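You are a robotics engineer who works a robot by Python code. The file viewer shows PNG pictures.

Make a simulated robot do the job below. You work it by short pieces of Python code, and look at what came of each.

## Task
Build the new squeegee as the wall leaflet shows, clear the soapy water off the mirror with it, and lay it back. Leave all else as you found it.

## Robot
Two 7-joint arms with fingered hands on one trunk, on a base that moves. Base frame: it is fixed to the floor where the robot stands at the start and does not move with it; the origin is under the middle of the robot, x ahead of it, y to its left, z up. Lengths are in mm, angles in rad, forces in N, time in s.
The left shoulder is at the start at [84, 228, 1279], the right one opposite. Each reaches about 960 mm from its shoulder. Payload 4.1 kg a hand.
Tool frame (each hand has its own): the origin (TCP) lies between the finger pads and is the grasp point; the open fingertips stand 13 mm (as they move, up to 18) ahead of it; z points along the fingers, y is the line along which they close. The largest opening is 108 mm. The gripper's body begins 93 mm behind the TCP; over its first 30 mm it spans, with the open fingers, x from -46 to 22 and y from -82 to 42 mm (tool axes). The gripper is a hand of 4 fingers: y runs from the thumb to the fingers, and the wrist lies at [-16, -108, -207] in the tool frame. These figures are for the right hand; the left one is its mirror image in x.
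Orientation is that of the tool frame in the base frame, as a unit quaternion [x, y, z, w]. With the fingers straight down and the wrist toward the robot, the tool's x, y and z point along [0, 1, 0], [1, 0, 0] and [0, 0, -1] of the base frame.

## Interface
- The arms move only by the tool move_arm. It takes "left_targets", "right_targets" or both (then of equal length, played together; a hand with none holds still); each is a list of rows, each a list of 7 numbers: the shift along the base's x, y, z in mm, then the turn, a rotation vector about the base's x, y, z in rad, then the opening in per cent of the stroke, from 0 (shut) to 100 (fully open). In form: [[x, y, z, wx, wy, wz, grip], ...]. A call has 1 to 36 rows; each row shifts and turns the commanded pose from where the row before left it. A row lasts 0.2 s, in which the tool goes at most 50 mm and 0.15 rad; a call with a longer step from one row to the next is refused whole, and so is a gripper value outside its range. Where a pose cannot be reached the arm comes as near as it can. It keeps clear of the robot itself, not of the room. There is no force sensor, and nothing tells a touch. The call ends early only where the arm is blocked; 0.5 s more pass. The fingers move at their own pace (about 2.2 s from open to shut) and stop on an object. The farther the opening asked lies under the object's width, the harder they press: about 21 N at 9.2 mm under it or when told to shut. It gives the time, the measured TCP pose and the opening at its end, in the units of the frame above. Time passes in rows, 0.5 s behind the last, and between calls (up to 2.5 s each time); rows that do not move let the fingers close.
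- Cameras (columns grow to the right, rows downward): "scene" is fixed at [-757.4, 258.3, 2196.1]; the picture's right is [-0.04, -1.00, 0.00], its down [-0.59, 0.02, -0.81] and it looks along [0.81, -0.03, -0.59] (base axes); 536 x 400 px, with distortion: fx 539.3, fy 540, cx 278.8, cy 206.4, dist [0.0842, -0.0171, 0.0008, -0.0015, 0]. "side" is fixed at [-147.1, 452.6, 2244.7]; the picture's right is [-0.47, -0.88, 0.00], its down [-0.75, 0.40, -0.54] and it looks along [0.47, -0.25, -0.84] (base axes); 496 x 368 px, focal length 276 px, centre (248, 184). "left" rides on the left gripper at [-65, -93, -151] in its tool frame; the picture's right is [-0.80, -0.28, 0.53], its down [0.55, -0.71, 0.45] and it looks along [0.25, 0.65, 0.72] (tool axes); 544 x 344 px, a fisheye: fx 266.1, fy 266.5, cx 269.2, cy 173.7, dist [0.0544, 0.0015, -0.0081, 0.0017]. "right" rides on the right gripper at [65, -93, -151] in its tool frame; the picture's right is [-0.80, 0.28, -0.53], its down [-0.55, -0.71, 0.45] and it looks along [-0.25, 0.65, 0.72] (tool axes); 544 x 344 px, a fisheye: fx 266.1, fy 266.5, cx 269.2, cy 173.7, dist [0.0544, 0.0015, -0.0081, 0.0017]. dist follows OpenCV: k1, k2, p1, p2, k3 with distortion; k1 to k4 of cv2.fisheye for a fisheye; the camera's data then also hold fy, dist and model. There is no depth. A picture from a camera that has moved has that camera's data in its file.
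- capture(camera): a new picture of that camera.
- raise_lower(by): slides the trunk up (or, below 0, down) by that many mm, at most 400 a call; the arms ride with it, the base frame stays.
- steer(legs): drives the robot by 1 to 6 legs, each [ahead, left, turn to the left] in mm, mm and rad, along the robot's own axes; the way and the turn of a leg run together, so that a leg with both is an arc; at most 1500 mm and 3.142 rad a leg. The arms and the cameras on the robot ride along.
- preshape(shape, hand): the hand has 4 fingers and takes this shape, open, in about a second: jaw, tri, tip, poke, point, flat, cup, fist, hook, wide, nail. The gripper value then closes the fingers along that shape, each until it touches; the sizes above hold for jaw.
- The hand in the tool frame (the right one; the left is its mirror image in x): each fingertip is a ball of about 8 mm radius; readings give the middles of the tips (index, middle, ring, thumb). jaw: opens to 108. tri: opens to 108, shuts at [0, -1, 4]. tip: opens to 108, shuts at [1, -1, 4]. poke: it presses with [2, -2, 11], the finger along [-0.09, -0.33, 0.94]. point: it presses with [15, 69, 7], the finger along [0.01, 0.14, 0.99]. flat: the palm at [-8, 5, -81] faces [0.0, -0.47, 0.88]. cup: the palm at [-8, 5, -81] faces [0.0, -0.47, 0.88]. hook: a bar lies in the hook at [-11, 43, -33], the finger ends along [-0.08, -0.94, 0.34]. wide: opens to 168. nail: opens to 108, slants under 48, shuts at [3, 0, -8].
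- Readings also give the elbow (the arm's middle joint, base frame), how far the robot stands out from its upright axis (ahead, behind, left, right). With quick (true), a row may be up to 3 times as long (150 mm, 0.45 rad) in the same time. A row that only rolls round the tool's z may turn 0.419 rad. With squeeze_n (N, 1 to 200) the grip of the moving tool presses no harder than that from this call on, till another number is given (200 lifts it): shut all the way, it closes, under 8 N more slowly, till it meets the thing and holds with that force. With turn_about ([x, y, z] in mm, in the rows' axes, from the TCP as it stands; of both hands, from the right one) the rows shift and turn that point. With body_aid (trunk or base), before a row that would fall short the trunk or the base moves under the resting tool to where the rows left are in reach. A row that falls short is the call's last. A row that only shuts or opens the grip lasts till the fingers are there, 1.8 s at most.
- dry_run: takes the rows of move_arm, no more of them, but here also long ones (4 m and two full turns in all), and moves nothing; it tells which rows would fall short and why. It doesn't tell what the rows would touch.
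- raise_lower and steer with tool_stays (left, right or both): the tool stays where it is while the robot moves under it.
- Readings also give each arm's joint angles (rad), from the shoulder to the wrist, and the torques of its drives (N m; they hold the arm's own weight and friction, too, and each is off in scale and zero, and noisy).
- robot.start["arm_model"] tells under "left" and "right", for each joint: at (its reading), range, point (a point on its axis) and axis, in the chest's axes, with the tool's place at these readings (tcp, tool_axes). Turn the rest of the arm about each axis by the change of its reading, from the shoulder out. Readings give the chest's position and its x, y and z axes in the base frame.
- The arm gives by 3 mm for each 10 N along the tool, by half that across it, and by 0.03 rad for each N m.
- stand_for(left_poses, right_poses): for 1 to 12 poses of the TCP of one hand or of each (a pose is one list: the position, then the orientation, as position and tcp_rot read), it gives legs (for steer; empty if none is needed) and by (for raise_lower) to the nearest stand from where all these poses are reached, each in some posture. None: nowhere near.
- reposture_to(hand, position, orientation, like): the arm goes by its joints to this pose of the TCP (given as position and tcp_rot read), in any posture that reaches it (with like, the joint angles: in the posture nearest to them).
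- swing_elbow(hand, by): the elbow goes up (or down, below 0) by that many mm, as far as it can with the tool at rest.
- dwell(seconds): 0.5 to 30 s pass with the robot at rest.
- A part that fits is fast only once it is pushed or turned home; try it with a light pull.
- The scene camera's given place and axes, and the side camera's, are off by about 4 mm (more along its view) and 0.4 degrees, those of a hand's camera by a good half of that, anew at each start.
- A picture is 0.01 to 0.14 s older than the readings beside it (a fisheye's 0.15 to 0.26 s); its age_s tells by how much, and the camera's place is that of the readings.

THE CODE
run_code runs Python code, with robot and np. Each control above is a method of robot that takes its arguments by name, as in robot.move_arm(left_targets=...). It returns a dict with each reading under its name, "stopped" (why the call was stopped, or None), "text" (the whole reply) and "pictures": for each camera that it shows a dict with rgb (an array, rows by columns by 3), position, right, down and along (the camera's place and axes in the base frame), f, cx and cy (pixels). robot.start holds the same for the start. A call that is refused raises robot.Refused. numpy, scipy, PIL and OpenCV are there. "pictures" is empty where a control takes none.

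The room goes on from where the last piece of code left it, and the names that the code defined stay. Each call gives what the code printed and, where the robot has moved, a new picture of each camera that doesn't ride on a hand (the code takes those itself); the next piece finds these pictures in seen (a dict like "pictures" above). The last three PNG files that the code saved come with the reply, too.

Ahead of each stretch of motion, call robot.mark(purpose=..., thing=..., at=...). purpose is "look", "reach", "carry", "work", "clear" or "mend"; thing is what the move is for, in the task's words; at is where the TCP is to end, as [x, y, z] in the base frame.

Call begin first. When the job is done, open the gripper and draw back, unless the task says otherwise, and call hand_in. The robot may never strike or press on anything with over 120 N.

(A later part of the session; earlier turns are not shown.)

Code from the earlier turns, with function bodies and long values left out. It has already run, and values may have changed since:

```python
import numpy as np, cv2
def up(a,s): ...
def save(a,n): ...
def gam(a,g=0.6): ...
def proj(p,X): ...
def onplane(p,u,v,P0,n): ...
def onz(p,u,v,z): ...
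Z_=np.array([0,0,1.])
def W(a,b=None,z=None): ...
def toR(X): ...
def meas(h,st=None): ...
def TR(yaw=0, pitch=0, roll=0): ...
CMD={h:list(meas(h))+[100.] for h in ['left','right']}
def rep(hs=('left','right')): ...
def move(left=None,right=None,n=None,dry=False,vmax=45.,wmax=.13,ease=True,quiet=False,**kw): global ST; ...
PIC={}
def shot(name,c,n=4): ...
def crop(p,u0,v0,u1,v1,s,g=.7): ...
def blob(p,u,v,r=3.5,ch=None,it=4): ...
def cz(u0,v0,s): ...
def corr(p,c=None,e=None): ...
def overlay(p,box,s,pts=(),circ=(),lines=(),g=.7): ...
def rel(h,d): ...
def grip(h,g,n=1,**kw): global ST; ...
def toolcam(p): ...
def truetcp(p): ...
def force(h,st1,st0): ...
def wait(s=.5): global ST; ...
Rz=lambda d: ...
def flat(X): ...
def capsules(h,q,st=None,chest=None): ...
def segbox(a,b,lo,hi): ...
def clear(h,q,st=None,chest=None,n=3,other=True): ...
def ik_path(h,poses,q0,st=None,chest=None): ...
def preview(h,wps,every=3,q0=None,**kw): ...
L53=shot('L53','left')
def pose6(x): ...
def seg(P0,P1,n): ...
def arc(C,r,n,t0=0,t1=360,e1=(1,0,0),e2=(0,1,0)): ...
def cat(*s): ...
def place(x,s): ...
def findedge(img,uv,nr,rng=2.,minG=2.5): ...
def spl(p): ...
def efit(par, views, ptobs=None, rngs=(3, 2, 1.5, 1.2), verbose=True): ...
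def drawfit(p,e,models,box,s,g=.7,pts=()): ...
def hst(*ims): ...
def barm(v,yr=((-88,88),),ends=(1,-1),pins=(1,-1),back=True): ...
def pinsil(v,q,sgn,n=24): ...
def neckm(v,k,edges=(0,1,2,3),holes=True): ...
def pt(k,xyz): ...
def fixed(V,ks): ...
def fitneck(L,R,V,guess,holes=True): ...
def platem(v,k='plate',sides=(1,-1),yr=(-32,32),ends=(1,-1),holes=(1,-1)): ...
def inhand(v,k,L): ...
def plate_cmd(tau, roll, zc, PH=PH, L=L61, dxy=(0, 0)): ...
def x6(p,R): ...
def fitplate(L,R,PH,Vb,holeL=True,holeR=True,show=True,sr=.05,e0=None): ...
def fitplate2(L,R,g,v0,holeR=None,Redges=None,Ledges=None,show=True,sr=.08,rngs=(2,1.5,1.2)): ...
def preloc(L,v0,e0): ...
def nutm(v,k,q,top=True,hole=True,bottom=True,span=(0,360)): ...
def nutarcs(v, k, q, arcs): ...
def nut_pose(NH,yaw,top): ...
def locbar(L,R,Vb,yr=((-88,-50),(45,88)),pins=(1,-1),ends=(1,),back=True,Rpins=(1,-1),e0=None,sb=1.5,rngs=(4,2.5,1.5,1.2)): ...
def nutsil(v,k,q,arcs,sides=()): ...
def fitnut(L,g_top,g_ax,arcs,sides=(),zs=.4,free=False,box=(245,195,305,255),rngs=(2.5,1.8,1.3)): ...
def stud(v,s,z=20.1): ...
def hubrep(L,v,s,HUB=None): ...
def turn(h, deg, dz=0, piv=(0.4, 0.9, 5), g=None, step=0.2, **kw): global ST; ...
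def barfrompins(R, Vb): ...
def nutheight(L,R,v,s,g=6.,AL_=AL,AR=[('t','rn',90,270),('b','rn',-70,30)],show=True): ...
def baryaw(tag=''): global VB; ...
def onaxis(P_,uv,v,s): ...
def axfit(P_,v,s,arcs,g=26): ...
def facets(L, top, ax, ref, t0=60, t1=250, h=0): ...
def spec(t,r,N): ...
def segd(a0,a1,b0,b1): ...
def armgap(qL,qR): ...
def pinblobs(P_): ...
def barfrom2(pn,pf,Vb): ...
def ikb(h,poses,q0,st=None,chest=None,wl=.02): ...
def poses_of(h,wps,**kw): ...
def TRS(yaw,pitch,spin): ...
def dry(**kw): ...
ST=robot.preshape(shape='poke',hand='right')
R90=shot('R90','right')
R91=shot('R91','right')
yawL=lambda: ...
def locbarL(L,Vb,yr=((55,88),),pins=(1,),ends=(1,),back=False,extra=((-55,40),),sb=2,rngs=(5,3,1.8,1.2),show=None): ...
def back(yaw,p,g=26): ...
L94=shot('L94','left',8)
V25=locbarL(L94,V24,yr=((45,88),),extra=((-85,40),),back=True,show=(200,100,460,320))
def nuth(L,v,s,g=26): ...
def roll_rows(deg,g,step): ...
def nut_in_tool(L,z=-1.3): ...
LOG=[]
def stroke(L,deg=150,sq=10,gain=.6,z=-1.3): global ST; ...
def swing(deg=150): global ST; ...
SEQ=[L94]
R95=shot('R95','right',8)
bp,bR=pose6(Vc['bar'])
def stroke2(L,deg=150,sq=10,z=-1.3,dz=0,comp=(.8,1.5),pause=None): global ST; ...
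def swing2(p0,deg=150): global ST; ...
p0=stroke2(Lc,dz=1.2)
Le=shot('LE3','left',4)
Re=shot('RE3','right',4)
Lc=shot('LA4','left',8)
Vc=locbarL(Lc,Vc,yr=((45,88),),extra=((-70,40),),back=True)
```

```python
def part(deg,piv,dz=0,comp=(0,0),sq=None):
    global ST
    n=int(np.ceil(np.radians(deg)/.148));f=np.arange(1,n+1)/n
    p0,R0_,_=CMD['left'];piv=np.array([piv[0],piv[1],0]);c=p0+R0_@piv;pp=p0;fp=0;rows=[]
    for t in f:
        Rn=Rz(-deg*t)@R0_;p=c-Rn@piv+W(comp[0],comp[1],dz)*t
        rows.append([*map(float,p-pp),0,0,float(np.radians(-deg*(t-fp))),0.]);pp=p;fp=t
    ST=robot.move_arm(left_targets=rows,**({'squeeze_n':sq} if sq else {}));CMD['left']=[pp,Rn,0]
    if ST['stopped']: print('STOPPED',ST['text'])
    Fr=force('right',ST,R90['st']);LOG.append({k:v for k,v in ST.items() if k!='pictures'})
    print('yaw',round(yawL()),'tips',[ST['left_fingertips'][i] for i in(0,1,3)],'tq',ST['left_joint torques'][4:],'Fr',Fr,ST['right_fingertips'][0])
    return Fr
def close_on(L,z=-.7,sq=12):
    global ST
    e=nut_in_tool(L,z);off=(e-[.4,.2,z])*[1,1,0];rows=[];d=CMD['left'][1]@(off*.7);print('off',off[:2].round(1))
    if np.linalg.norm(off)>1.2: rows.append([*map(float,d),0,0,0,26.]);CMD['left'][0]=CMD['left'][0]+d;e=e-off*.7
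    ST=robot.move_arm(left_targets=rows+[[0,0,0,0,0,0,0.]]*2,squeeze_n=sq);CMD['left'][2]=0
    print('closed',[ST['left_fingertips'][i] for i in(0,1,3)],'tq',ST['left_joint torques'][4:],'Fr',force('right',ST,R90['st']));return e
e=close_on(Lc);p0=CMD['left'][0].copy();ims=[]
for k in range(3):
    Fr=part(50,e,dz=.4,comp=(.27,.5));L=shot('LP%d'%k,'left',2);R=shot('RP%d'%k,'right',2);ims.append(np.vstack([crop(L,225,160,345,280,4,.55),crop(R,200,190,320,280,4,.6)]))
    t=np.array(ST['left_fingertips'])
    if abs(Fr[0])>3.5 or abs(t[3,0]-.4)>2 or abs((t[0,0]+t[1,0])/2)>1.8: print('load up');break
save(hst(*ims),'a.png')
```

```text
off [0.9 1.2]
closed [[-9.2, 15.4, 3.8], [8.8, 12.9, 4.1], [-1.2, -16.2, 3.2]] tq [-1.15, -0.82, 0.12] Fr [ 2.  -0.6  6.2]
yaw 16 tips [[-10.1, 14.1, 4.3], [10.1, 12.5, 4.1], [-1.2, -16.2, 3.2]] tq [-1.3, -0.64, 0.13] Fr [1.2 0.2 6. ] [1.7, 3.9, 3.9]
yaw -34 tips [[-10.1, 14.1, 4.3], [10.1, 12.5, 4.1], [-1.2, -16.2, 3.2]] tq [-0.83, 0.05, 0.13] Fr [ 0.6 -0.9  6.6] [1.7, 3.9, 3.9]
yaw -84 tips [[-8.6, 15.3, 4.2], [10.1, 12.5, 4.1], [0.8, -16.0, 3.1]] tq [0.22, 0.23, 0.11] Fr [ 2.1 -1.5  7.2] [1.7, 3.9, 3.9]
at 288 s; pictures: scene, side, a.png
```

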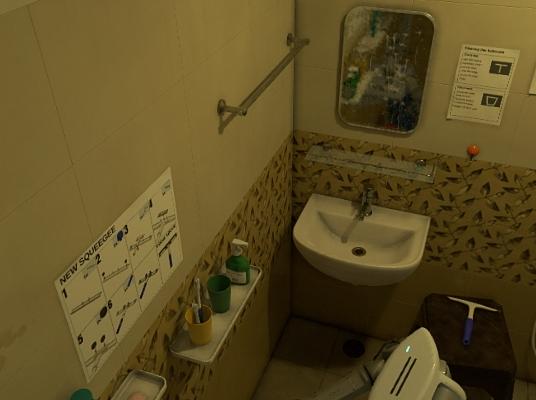

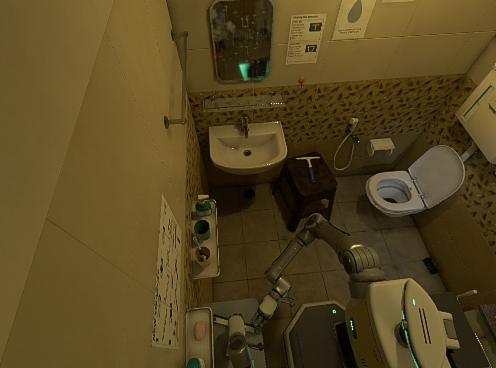

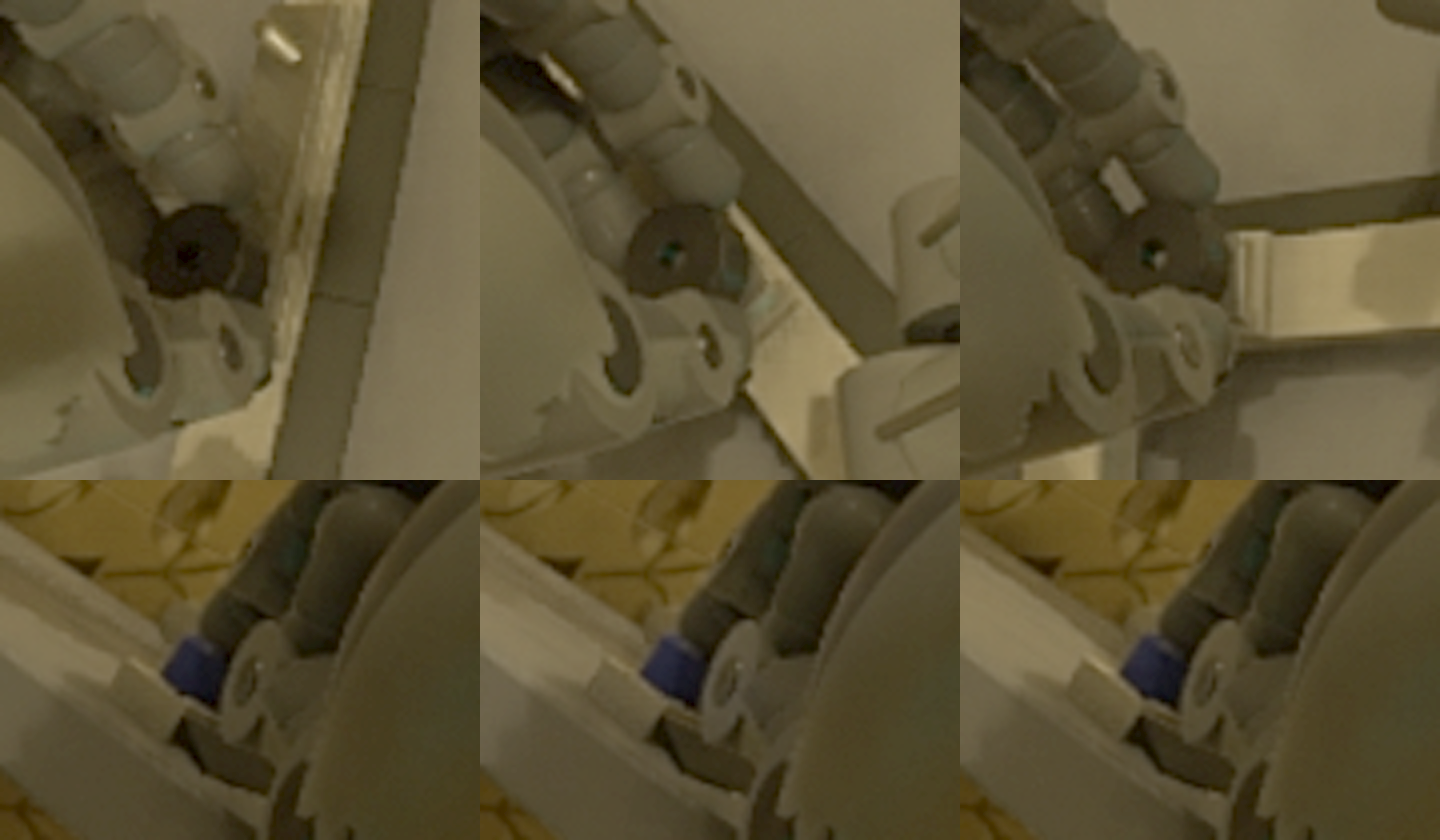

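```python
def cycle(tag,s=-1,deg=150,parts=3,dz=1.2,z=-.5,sq=12,first=True,dp=(0,0,0)):
    global Lc,Vc,p0
    if first:
        swing2(p0+W(dp),deg);Lc=shot('LA'+tag,'left',8);SEQ.append(Lc)
        Vc=locbarL(Lc,Vc,yr=((45,88),),extra=((-70,40),),back=True);nuth(Lc,Vc,s,24.5);hubrep(Lc,Vc,s)
    e=close_on(Lc,z,sq);p0=CMD['left'][0].copy();ims=[]
    for k in range(parts):
        Fr=part(deg/parts,e,dz=dz/parts,comp=(.8/parts,1.5/parts));L=shot('LP%s%d'%(tag,k),'left',2);R=shot('RP%s%d'%(tag,k),'right',2);ims.append(np.vstack([crop(L,225,160,345,280,4,.55),crop(R,200,190,320,280,4,.6)]))
        t=np.array(ST['left_fingertips'])
        if abs(Fr[0]-1)>3.5 or abs(t[3,0]-.2)>2.3 or abs((t[0,0]+t[1,0])/2)>1.8: print('load up');break
    save(hst(*ims),'a.png')
cycle('5')
```

```text
bar [-170.4, 412.7, 808.1] -19.3 eL [0.1, 0.0, -0.3]
nut height ((26.1, 0.72), 24.35)
hub - stud top [-1.53, 0.34, -9.18] axis [-0.01, 0.02, 1.0]
off [-0.3 -0.2]
closed [[-9.3, 13.4, 3.7], [9.6, 11.0, 4.3], [0.5, -18.3, 3.1]] tq [-1.07, -0.68, 0.06] Fr [ 2.  -0.7  6.6]
yaw 16 tips [[-10.5, 13.1, 4.1], [9.6, 11.0, 4.3], [-0.7, -17.1, 2.8]] tq [-0.99, -0.37, 0.03] Fr [0.4 0.7 6.2] [2.2, 3.4, 4.3]
yaw -34 tips [[-10.5, 13.1, 4.1], [9.6, 11.0, 4.3], [-0.7, -17.1, 2.8]] tq [-0.84, 0.0, 0.09] Fr [ 0.1 -1.   6.4] [1.6, 3.9, 4.4]
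yaw -84 tips [[-10.5, 13.1, 4.1], [10.8, 9.6, 4.1], [-0.7, -17.1, 2.8]] tq [0.12, 0.53, 0.17] Fr [ 0.7 -1.6  6.7] [1.6, 3.9, 4.4]
at 300 s; pictures: scene, side, a.png
```

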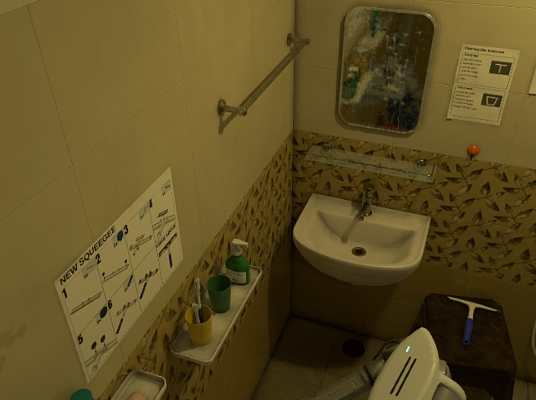

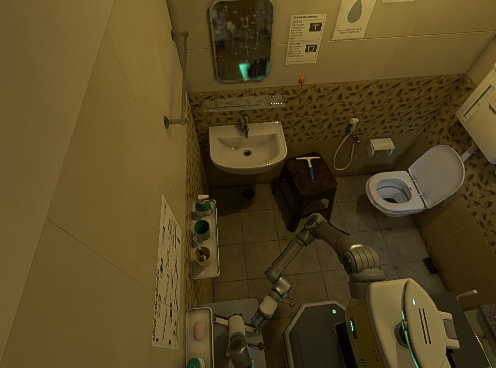

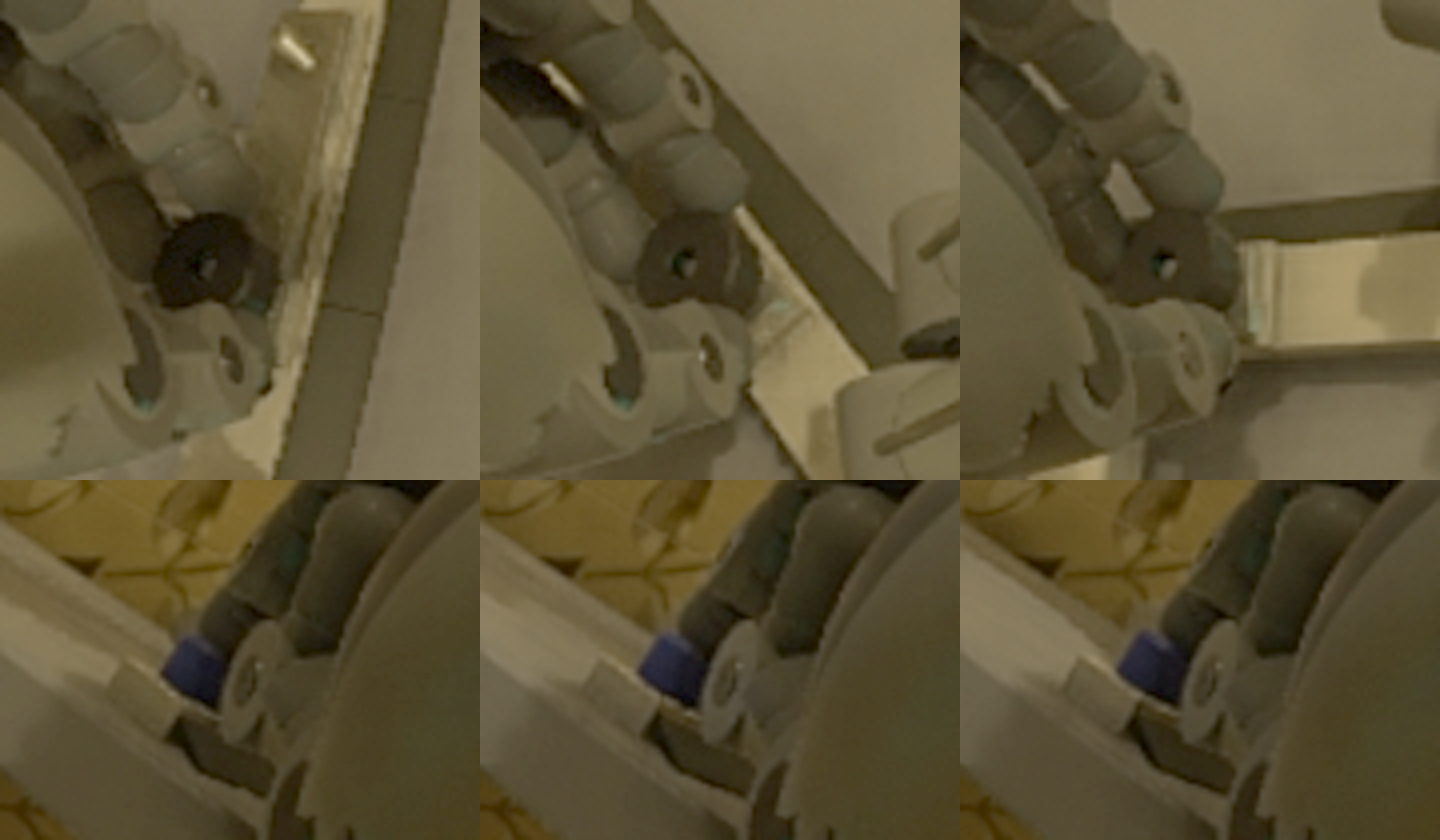

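```python
cycle('6',z=-.3,dp=(0,.3,-.3))
```

```text
bar [-170.7, 411.1, 808.1] -19.4 eL [0.1, 0.3, -1.1]
nut height ((25.87, 0.64), 24.53)
hub - stud top [0.39, 2.39, -7.42] axis [-0.01, 0.016, 1.0]
off [ 1.7 -0.4]
closed [[-10.5, 13.8, 3.8], [9.1, 12.8, 3.9], [0.8, -16.1, 3.0]] tq [-1.25, -0.77, 0.14] Fr [ 2.  -1.1  6.3]
yaw 16 tips [[-8.2, 14.1, 4.4], [10.5, 12.8, 3.9], [0.8, -16.1, 3.0]] tq [-1.44, -0.68, 0.14] Fr [0.8 0.6 6.1] [1.4, 4.2, 4.4]
yaw -34 tips [[-8.2, 14.1, 4.4], [10.5, 12.8, 3.9], [0.1, -15.2, 2.4]] tq [-0.94, -0.12, 0.04] Fr [ 1.5 -1.2  6.5] [1.4, 4.2, 4.4]
yaw -84 tips [[-8.2, 14.1, 4.4], [10.5, 12.8, 3.9], [0.1, -15.2, 2.4]] tq [0.05, 1.16, 0.2] Fr [-0.6 -1.6  7.1] [1.8, 3.4, 3.7]
at 311 s; pictures: scene, side, a.png
```

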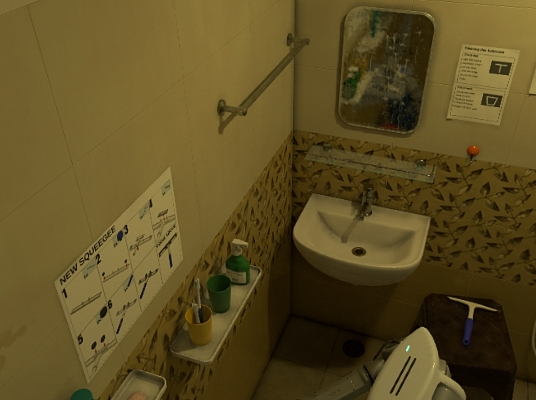

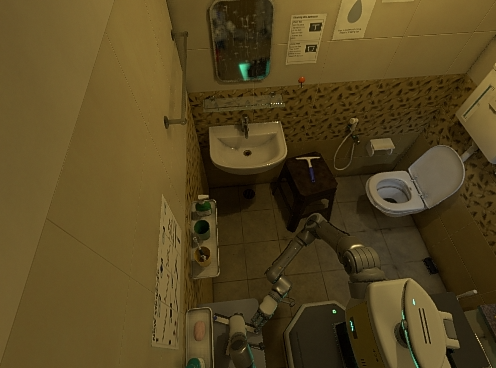

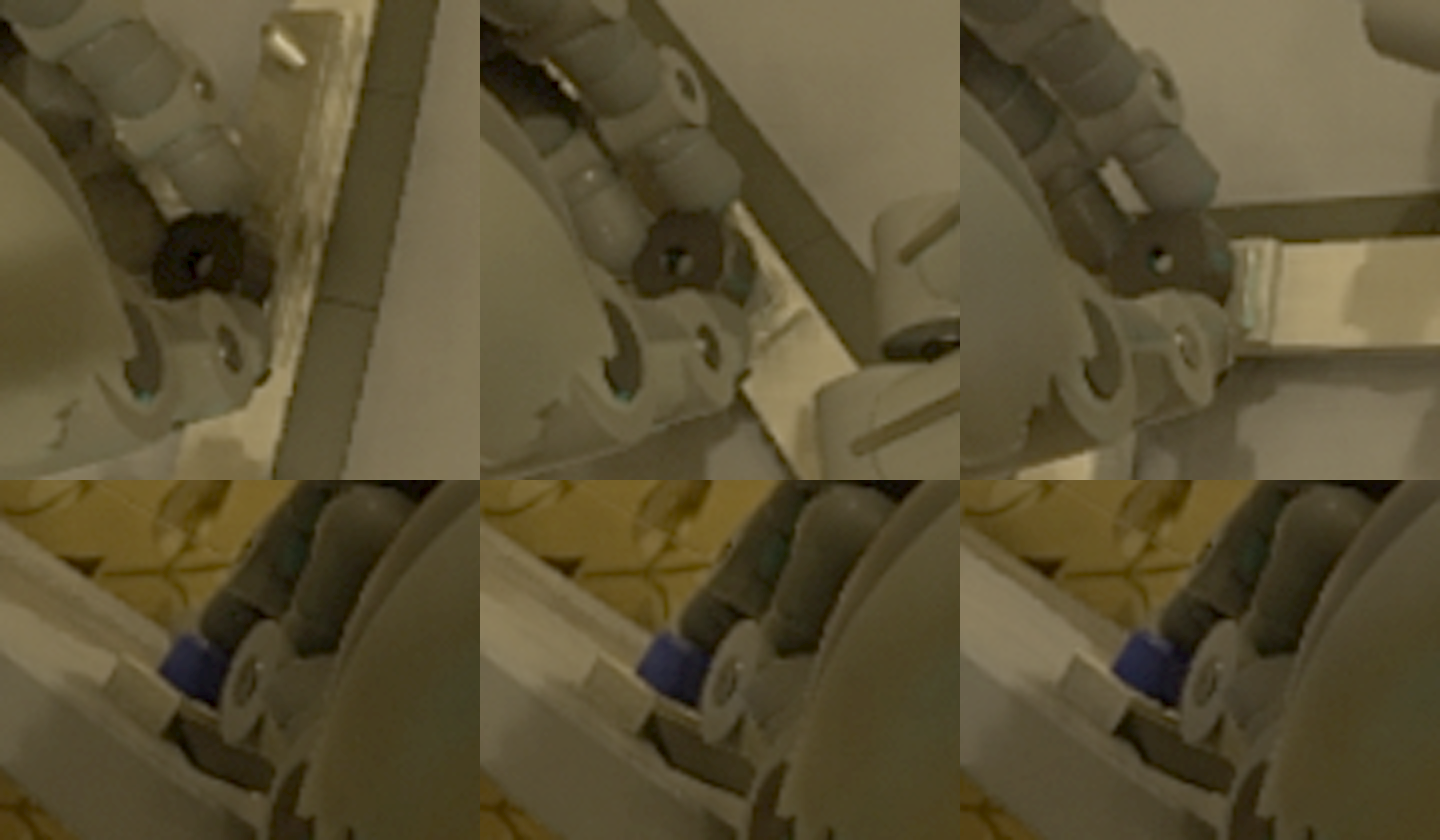

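```python
Lz=shot('Lz6','left',16)
def holecrop(L,s=22,w=8):
    tc=toolcam(L);uv=proj(tc,[.4,.3,-.8]);g=cv2.GaussianBlur(L['rgb'].astype(np.float32),(0,0),1)
    a=L['rgb'].astype(float);sub=a[int(uv[1])-7:int(uv[1])+8,int(uv[0])-7:int(uv[0])+8];med=np.median(sub.reshape(-1,3),0);wg=np.abs(sub-med).sum(2);wg=np.clip(wg-wg.max()*.3,0,None)
    yy,xx=np.mgrid[:15,:15];u=int(uv[0])-7+(wg*xx).sum()/wg.sum();v=int(uv[1])-7+(wg*yy).sum()/wg.sum();u,v=int(round(u)),int(round(v))
    c=a[v-w:v+w,u-w:u+w];return up(np.clip((c/med.mean())**.6*90,0,255).astype(np.uint8),s)
r1=[holecrop(PIC[k],14) for k in('L76','L93','LE3','LP2','LP52','Lz6')]
r2=[holecrop(PIC[k],14) for k in('L75','L81','L92','LP1','LP51','LP61')]
r3=[holecrop(PIC[k],14) for k in('L94','LA1','LA2','LA4','LA5','LA6')]
save(np.vstack([hst(*r) for r in(r1,r2,r3)]),'a.png')
for s_ in LOG: print(s_['left_joint torques'][4:],np.round(s_['left_joint angles'][6],2),force('right',s_,R90['st']))
```

```text
[-0.02, 1.63, 0.25] 1.33 [-1.9 -4.5 11.3]
[0.03, 0.63, 0.09] 1.34 [ 0.3 -1.9  4.8]
[0.15, 0.17, 0.07] 1.39 [-0.4 -0.1  6. ]
[0.1, 0.45, 0.13] 1.38 [ 0.6 -2.5  6.3]
[-1.3, -0.64, 0.13] 2.43 [1.2 0.2 6. ]
[-0.83, 0.05, 0.13] 1.94 [ 0.6 -0.9  6.6]
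[0.22, 0.23, 0.11] 1.44 [ 2.1 -1.5  7.2]
[-0.99, -0.37, 0.03] 2.4 [0.4 0.7 6.2]
[-0.84, 0.0, 0.09] 1.91 [ 0.1 -1.   6.4]
[0.12, 0.53, 0.17] 1.39 [ 0.7 -1.6  6.7]
[-1.44, -0.68, 0.14] 2.41 [0.8 0.6 6.1]
[-0.94, -0.12, 0.04] 1.92 [ 1.5 -1.2  6.5]
[0.05, 1.16, 0.2] 1.4 [-0.6 -1.6  7.1]
at 311 s; pictures: a.png
```

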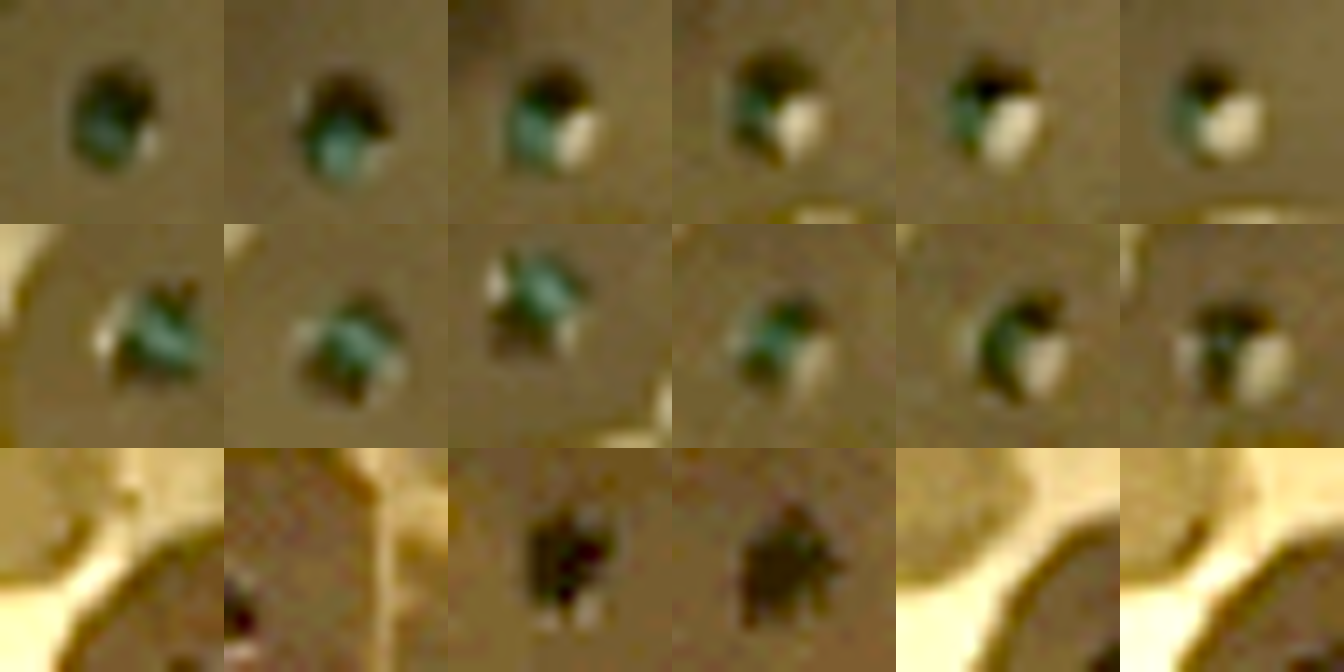

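```python
cycle('7',z=0,dp=(0,.8,-.3),sq=14)
Lz=shot('Lz7','left',16)
save(hst(*[holecrop(PIC[k],14) for k in('LE3','LP2','LP52','Lz6','Lz7')]),'b.png')
```

```text
bar [-168.9, 408.4, 808.1] -21.3 eL [-0.3, 0.4, -0.4]
nut height ((25.69, 0.78), 23.42)
hub - stud top [-1.85, 2.7, -8.16] axis [-0.008, 0.013, 1.0]
off [ 1.3 -1.9]
closed [[-10.3, 11.8, 4.4], [9.2, 9.9, 4.0], [0.5, -18.7, 2.6]] tq [-0.91, -0.72, 0.08] Fr [ 2.3 -1.5  6.5]
yaw 16 tips [[-10.3, 11.8, 4.4], [9.2, 9.9, 4.0], [0.1, -17.7, 2.1]] tq [-0.78, -0.48, -0.01] Fr [-0.5 -0.1  5.9] [1.4, 4.3, 3.8]
yaw -34 tips [[-10.0, 12.2, 4.9], [9.2, 9.5, 4.2], [-0.2, -18.5, 3.8]] tq [-0.85, 0.07, -0.05] Fr [-1.4 -0.6  6.3] [2.8, 2.6, 4.7]
yaw -84 tips [[-10.4, 10.7, 3.8], [11.5, 0.2, -0.5], [-1.2, -9.6, 1.0]] tq [0.06, 0.35, -0.07] Fr [ 0.6 -2.5  6.4] [1.9, 4.4, 4.9]
at 323 s; pictures: scene, side, a.png, b.png
```

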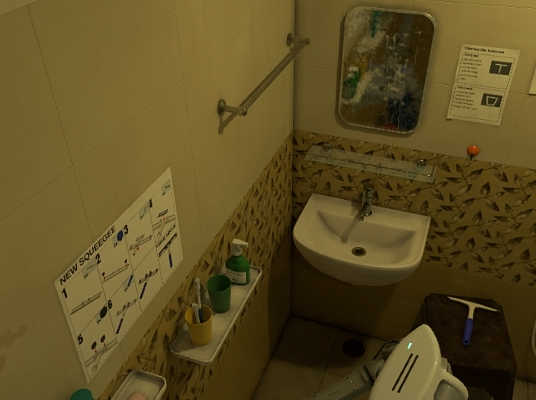

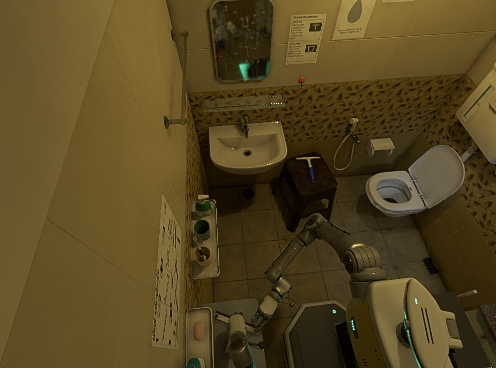

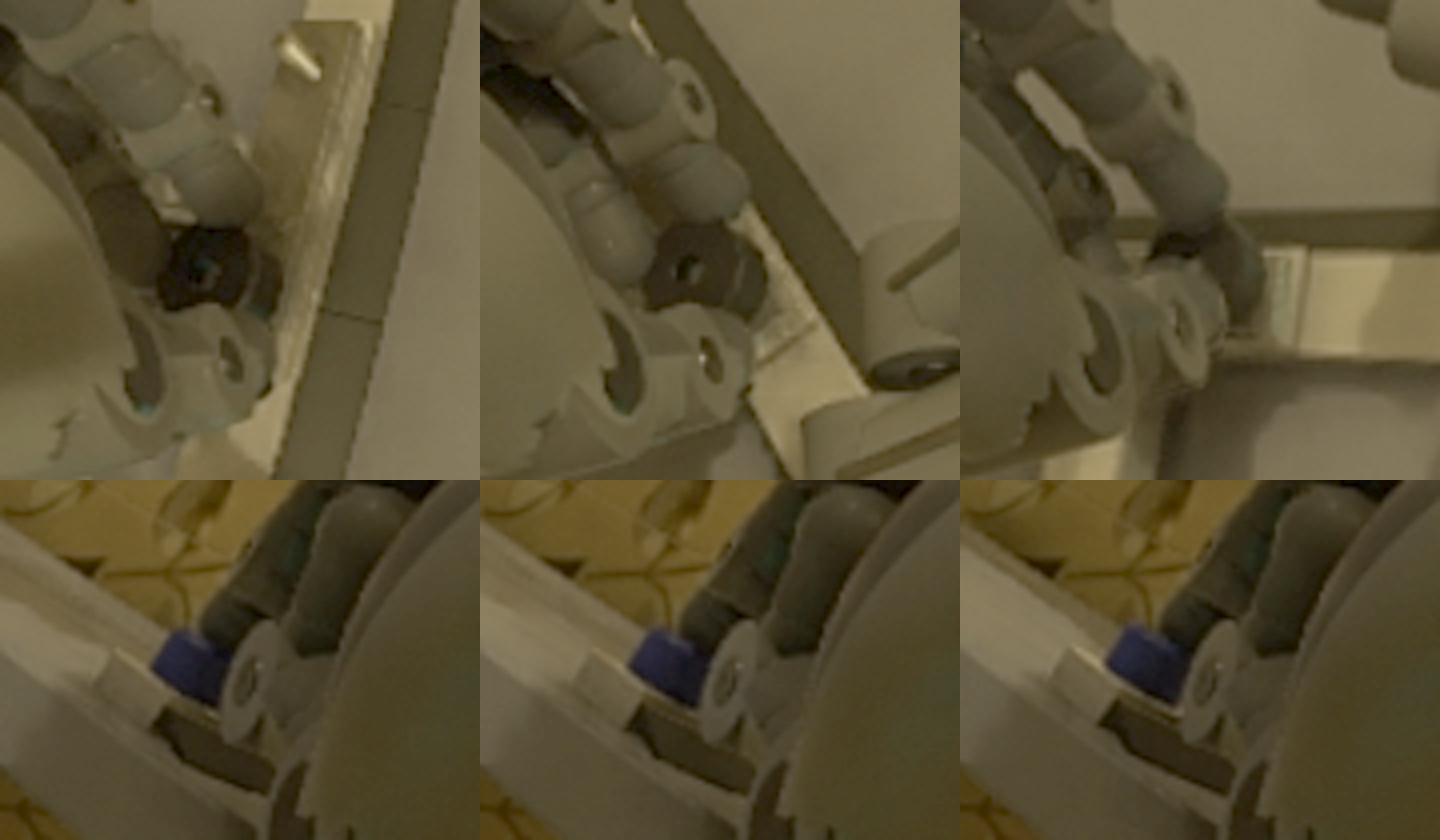

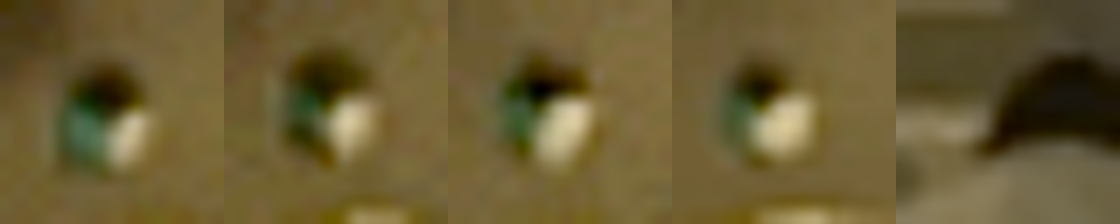

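```python
grip('left',27)
move(left=[(rel('left',[0,-1.5,-2.5]),TR(-30))],wmax=.148)
wait(.5);L96=shot('L96','left',8);R96=shot('R96','right',8)
V26=locbarL(L96,Vc,yr=((-62,-45),),pins=(),ends=(),extra=((-60,90),),back=True,show=(200,100,460,320),sb=3)
print(nut_in_tool(L96,-1));hubrep(L96,V26,-1)
save(hst(crop(L96,235,175,345,275,6,.55),crop(R96,205,185,305,285,6,.6)),'b.png')
a=R96['rgb'].astype(float);m=(a[...,2]-a[...,0]>5);m[:,:220]=0;m[:215]=0;m[:,275:]=0;m[260:]=0;yy,xx=np.nonzero(m);print(xx.min(),yy.min(),xx.mean(),yy.mean())
```

```text
left pos [-175.9  387.2  836.4] err [-0.  -1.1  4.2] rot err mrad [-4.1 -6.9  6.8] gap 27.6 elbow [-535.5  323.2 1266.3] q [1.585, 0.351, -2.187, 1.576, 0.248, -0.016, 1.382]
   tips [[-10.3, 22.7, 3.5], [9.7, 24.4, 5.2], [27.5, -8.0, -60.5], [1.4, -22.9, 3.6]] tq [23.0, 6.26, 7.31, -1.78, 0.06, 0.3, 0.11]
rows 8 clock 326.4
left pos [-176.   385.1  833.3] err [-0.1 -1.7  3.6] rot err mrad [-2.1 -1.9  9.6] gap 27.2 elbow [-532.6  317.2 1225.2] q [1.478, 0.316, -2.025, 1.812, 0.412, -0.93, 1.93]
   tips [[-10.3, 22.7, 3.5], [9.3, 23.4, 5.4], [27.5, -8.0, -60.5], [1.4, -22.9, 3.6]] tq [21.22, 4.35, 7.76, 0.36, -0.89, -0.2, 0.1]
bar [-169.5, 408.6, 808.1] -19.5 eL [0.1, -0.0, 0.2]
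[-2.3  0.9 -1. ]
hub - stud top [0.26, 0.45, -7.63] axis [0.017, 0.012, 1.0]
239 230 242.53333333333333 233.46666666666667
at 327 s; pictures: scene, side, a.png, b.png
```

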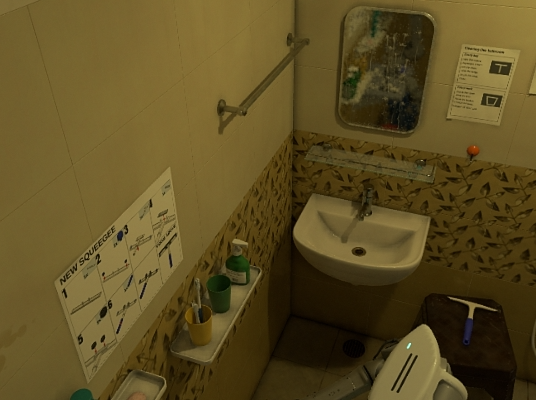

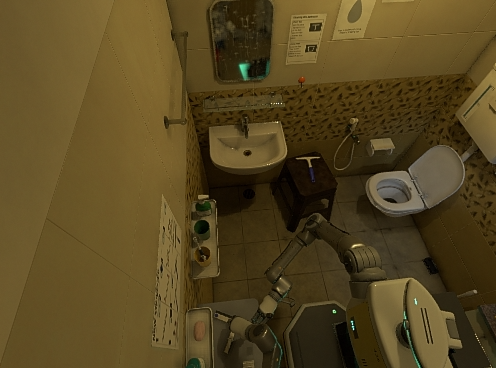

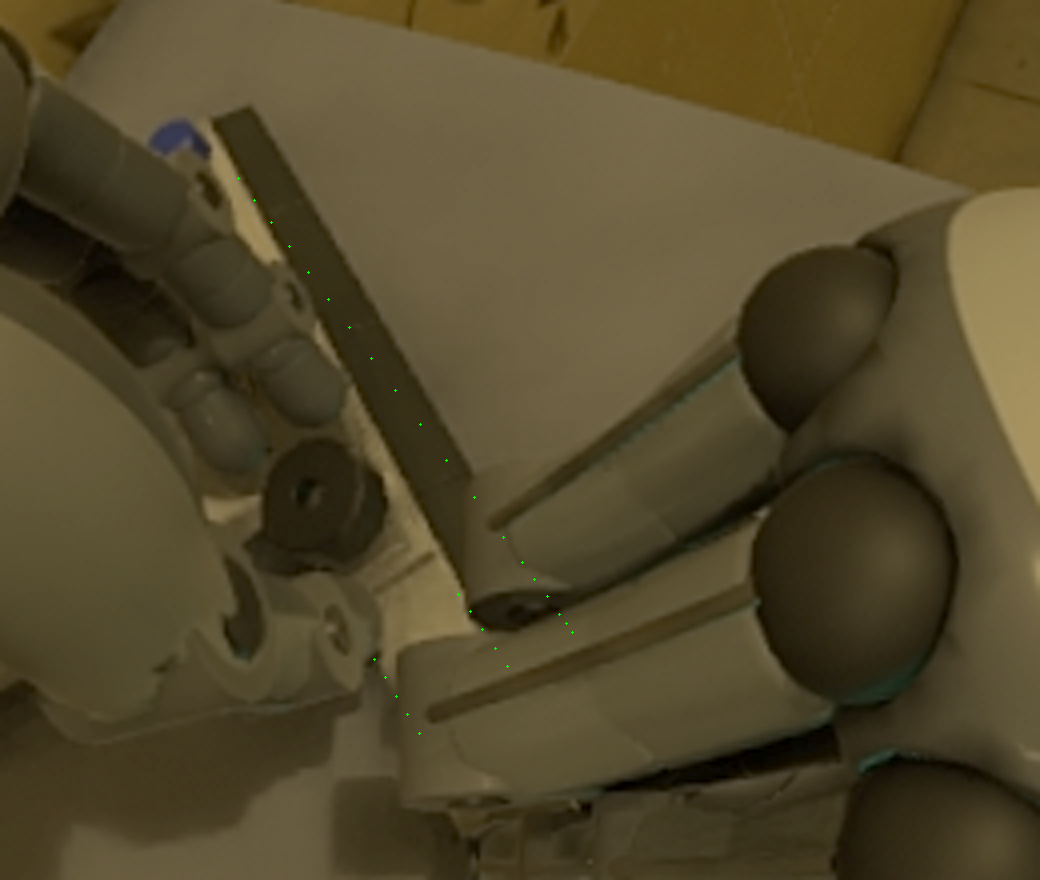

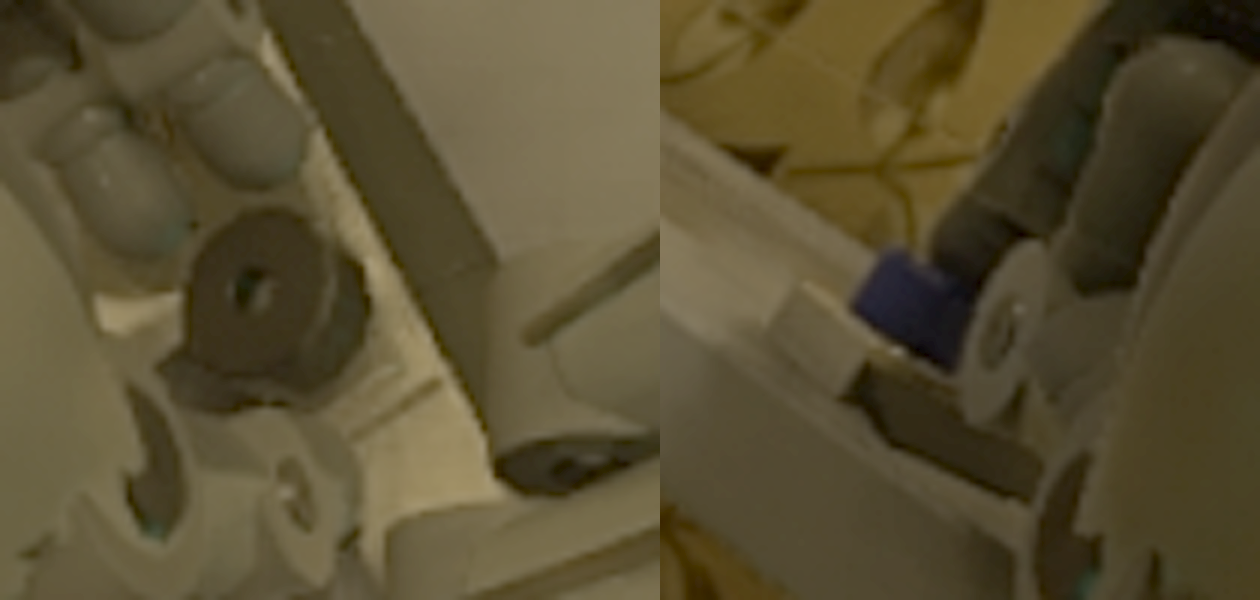

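```python
L96.pop('e',None);q=corr(L96);c=cz(200,100,4)
A1=toR(onz(q,*c(249,107),801.4));A2=toR(onz(q,*c(470,468),801.4));u=(A1-A2)[:2];u/=np.linalg.norm(u);nx=np.array([u[1],-u[0]])
cen=A1[:2]-110.4*u-22.06*nx;print(cen,np.degrees(np.arctan2(-u[0],u[1])))
V26=locbarL(L96,barfrom2(cen-99*u,cen+99*u,Vc),yr=((30,88),),pins=(),ends=(1,),extra=((-15,40),),back=False,show=(200,100,460,320),sb=1.5,rngs=(3,2,1.2));hubrep(L96,V26,-1)
bp,bR=pose6(V26['bar']);pinN=bp+bR@[0,-99.4,9.3];print('pin',toR(pinN),'finger',toR(meas('right')[0]+meas('right')[1]@ST['right_fingertips'][0]),'studs',toR(stud(V26,-1)),toR(stud(V26,1)))
print(ST['chest position'],R90['st']['chest position'],L53['st']['chest position'])
save(overlay(R96,(205,185,305,285),7,circ=[(pinN,7.6,Z_),(pinN-[0,0,9],7.6,Z_)],g=.6),'b.png')
```

```text
[-165.   407.3] -24.653043678795072
bar [-164.7, 407.7, 808.1] -25.2 eL [-0.1, -0.1, 0.4]
hub - stud top [-2.35, 0.33, -7.36] axis [0.017, 0.012, 1.0]
pin [-206.9  317.7  817.4] finger [-202.6  320.8  823.5] studs [-174.7  385.8  828.2] [-154.2  429.4  828.2]
[-329.5, -22.8, 1260.2] [-329.9, -22.6, 1242.6] [-329.9, -20.5, 1248.8]
at 327 s; pictures: a.png, b.png
```

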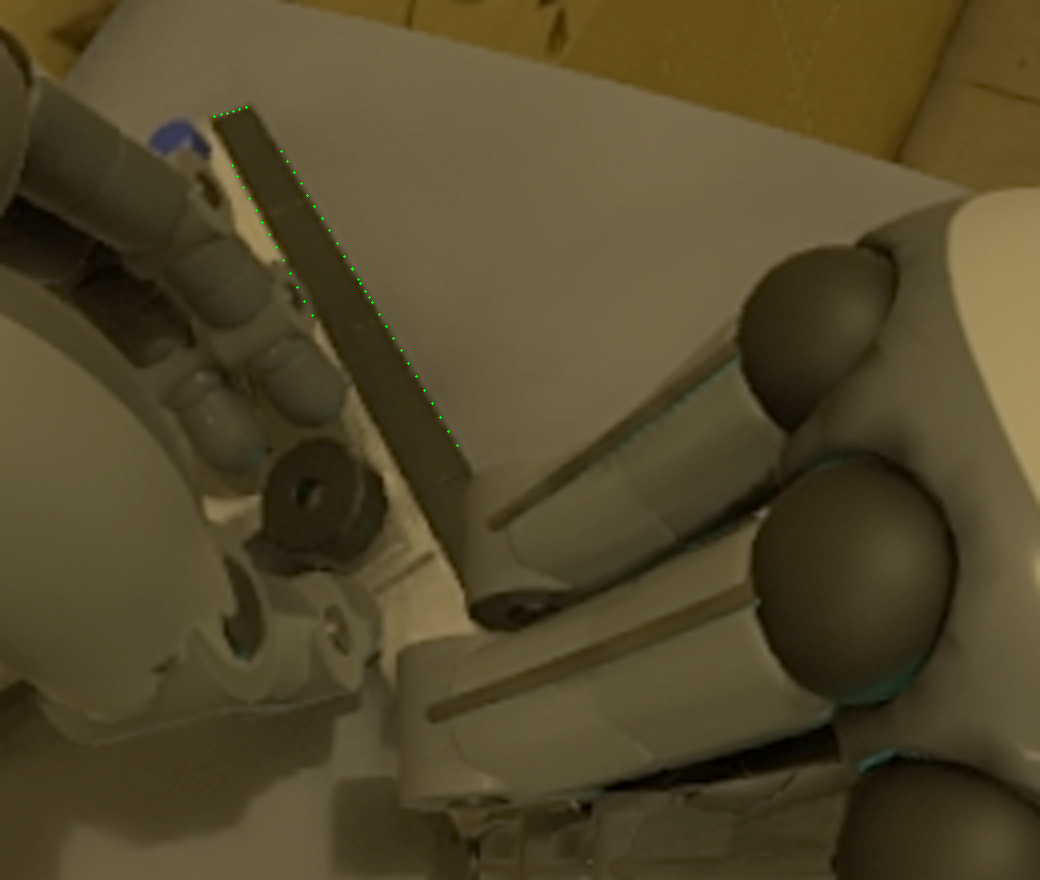

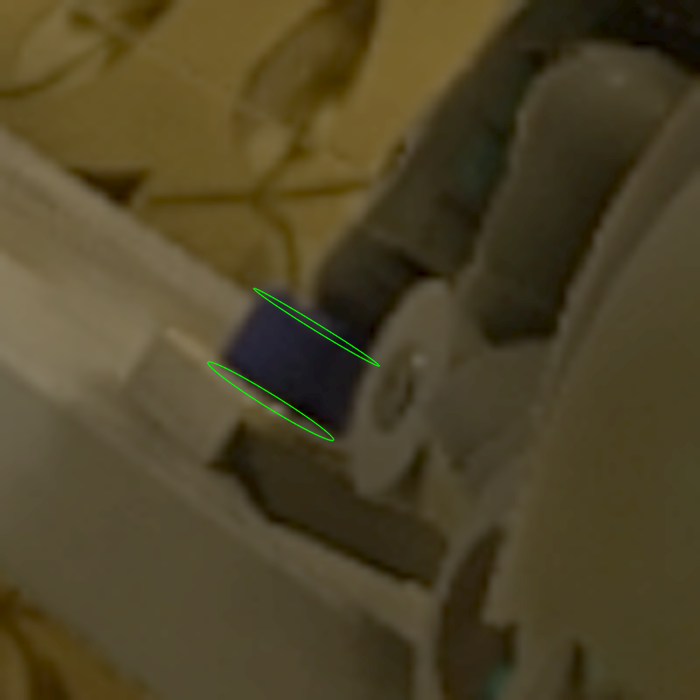

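```python
move(right=[(rel('right',[0,0,8.5]),),(rel('right',[-6,-3.5,8.5]),),(rel('right',[-6,-3.5,-1.5]),)],left=[(rel('left',[2.1,-.3,-2.3]),)],vmax=7)
grip('left',0,n=3,squeeze_n=21)
L97=shot('L97','left',8);print('Fr',force('right',ST,R90['st']))
e=nut_in_tool(L97,-1.2);print(e)
ims=[crop(L97,235,185,325,265,5,.55)]
for k in range(2):
    part(17,(0.3,0));wait(.5);L=shot('L98%d'%k,'left',8);ims.append(crop(L,235,185,325,265,5,.55));print('   after pause',ST['left_joint torques'][4:])
save(hst(*ims),'a.png')
```

```text
rows 5 clock 328.8
left pos [-172.7  384.7  831.2] err [ 1.  -1.8  3.8] rot err mrad [0.  0.  3.4] gap 27.2 elbow [-528.6  319.1 1221.2] q [1.475, 0.307, -2.023, 1.798, 0.414, -0.925, 1.925]
   tips [[-10.3, 22.7, 3.5], [9.3, 23.4, 5.4], [27.5, -8.0, -60.5], [1.4, -22.9, 3.6]] tq [21.02, 4.26, 7.97, -0.06, -0.96, -0.14, 0.07]
right pos [-203.6  312.8  823.3] err [-1.1 -1.2  6. ] rot err mrad [5.9 5.3 1.9] gap 0.1 elbow [203.  -37.8 982. ] q [0.028, 0.815, -0.742, 1.778, -2.697, -0.428, -2.972]
   tips [[1.5, 0.8, 4.4], [-9.9, -3.7, -50.5], [-27.1, -7.9, -59.1], [5.7, -4.5, -43.6]] tq [5.28, 9.61, 2.67, 2.81, 0.16, 1.36, -0.14]
left pos [-173.2  384.6  830.8] err [ 0.5 -1.9  3.4] rot err mrad [ 1.9 -2.1  3.4] gap 11.5 elbow [-528.6  319.1 1221.2] q [1.473, 0.309, -2.025, 1.799, 0.41, -0.927, 1.925]
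   tips [[-10.6, 12.9, 3.1], [10.4, 12.2, 4.3], [27.0, -6.9, -68.2], [0.7, -15.2, 3.5]] tq [21.23, 4.76, 8.14, 0.05, -0.94, -0.06, 0.1]
Fr [ 3.4 -1.7  8.4]
[ 1.1  1.8 -1.2]
yaw -47 tips [[-9.0, 15.3, 3.5], [10.1, 9.7, 3.0], [-0.1, -15.4, 2.5]] tq [-0.68, 0.14, 0.11] Fr [ 1.2 -0.5  7.7] [2.5, 4.1, 4.6]
   after pause [-0.66, 0.17, 0.13]
yaw -64 tips [[-8.9, 15.3, 5.6], [9.7, 8.3, 2.8], [0.5, -14.8, 1.8]] tq [-0.33, 0.44, -0.07] Fr [ 0.6 -0.8  7.9] [2.5, 4.1, 4.6]
   after pause [-0.4, 0.32, -0.06]
at 334 s; pictures: scene, side, a.png
```

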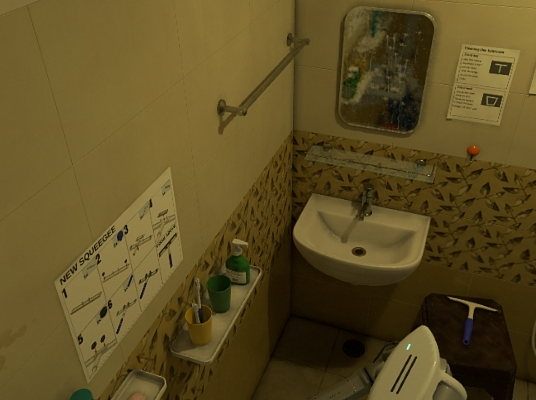

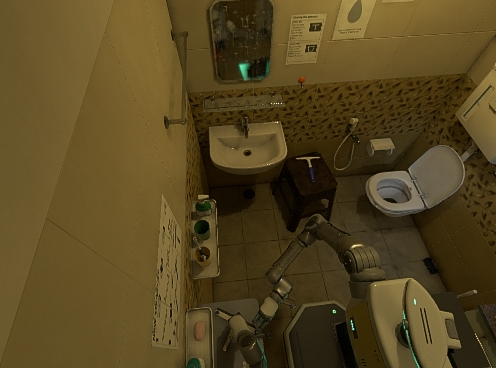

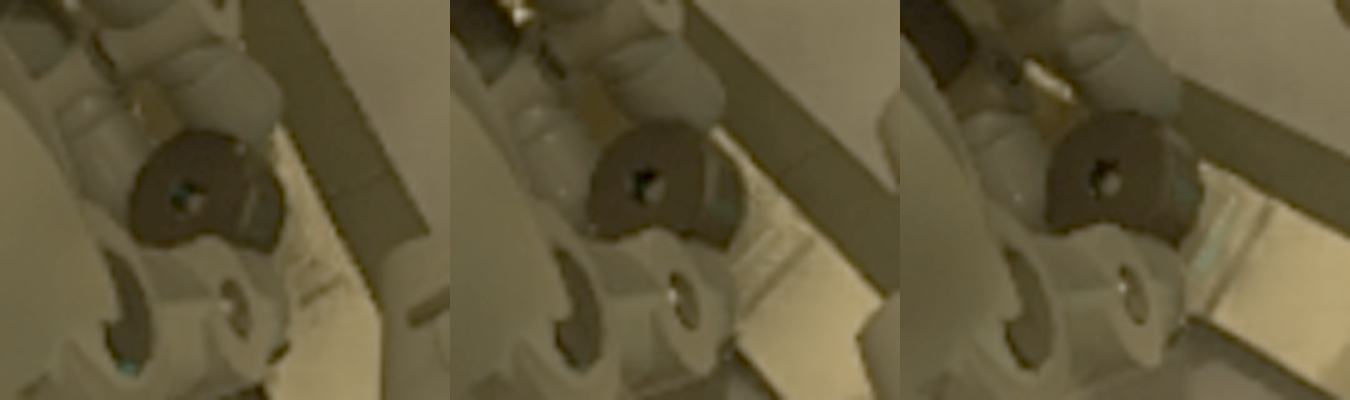

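```python
part(18,(0.3,0));wait(.5);L99=shot('L99','left',8);R99=shot('R99','right',4);print('   after pause',ST['left_joint torques'][4:],ST['left_fingertips'])
ims.append(crop(L99,235,185,325,265,5,.55));save(np.vstack([hst(*ims[:2]),hst(*ims[2:])]),'a.png')
for k in('L97','L980','L981','L99'):
    L=PIC[k];tp,Rt=truetcp(L);e=nut_in_tool(L,-1.2);t,r=facets(L,tp+Rt@e,-Rt[:,2],Rt[:,0],20,230);print(k,e[:2].round(1),spec(t,r,14))
save(hst(crop(R96,205,185,305,285,6,.6),crop(R99,205,185,305,285,6,.6)),'b.png')
```

```text
yaw -82 tips [[-9.9, 15.8, 5.9], [8.9, 7.8, 3.0], [0.5, -14.8, 1.8]] tq [-0.23, 0.88, -0.05] Fr [-0.1 -1.3  8.2] [2.5, 4.1, 4.6]
   after pause [-0.18, 0.72, -0.01] [[-11.8, 16.4, 5.3], [9.4, 8.6, 4.0], [26.3, -3.5, -70.8], [0.5, -14.8, 1.8]]
L97 [1.1 1.8] (0.145, -2.3)
L980 [-0.8  2.7] (0.08, -11.8)
L981 [-2.4  3.5] (0.083, -6.7)
L99 [-2.9  3.7] (0.238, -4.6)
at 336 s; pictures: scene, side, a.png, b.png
```

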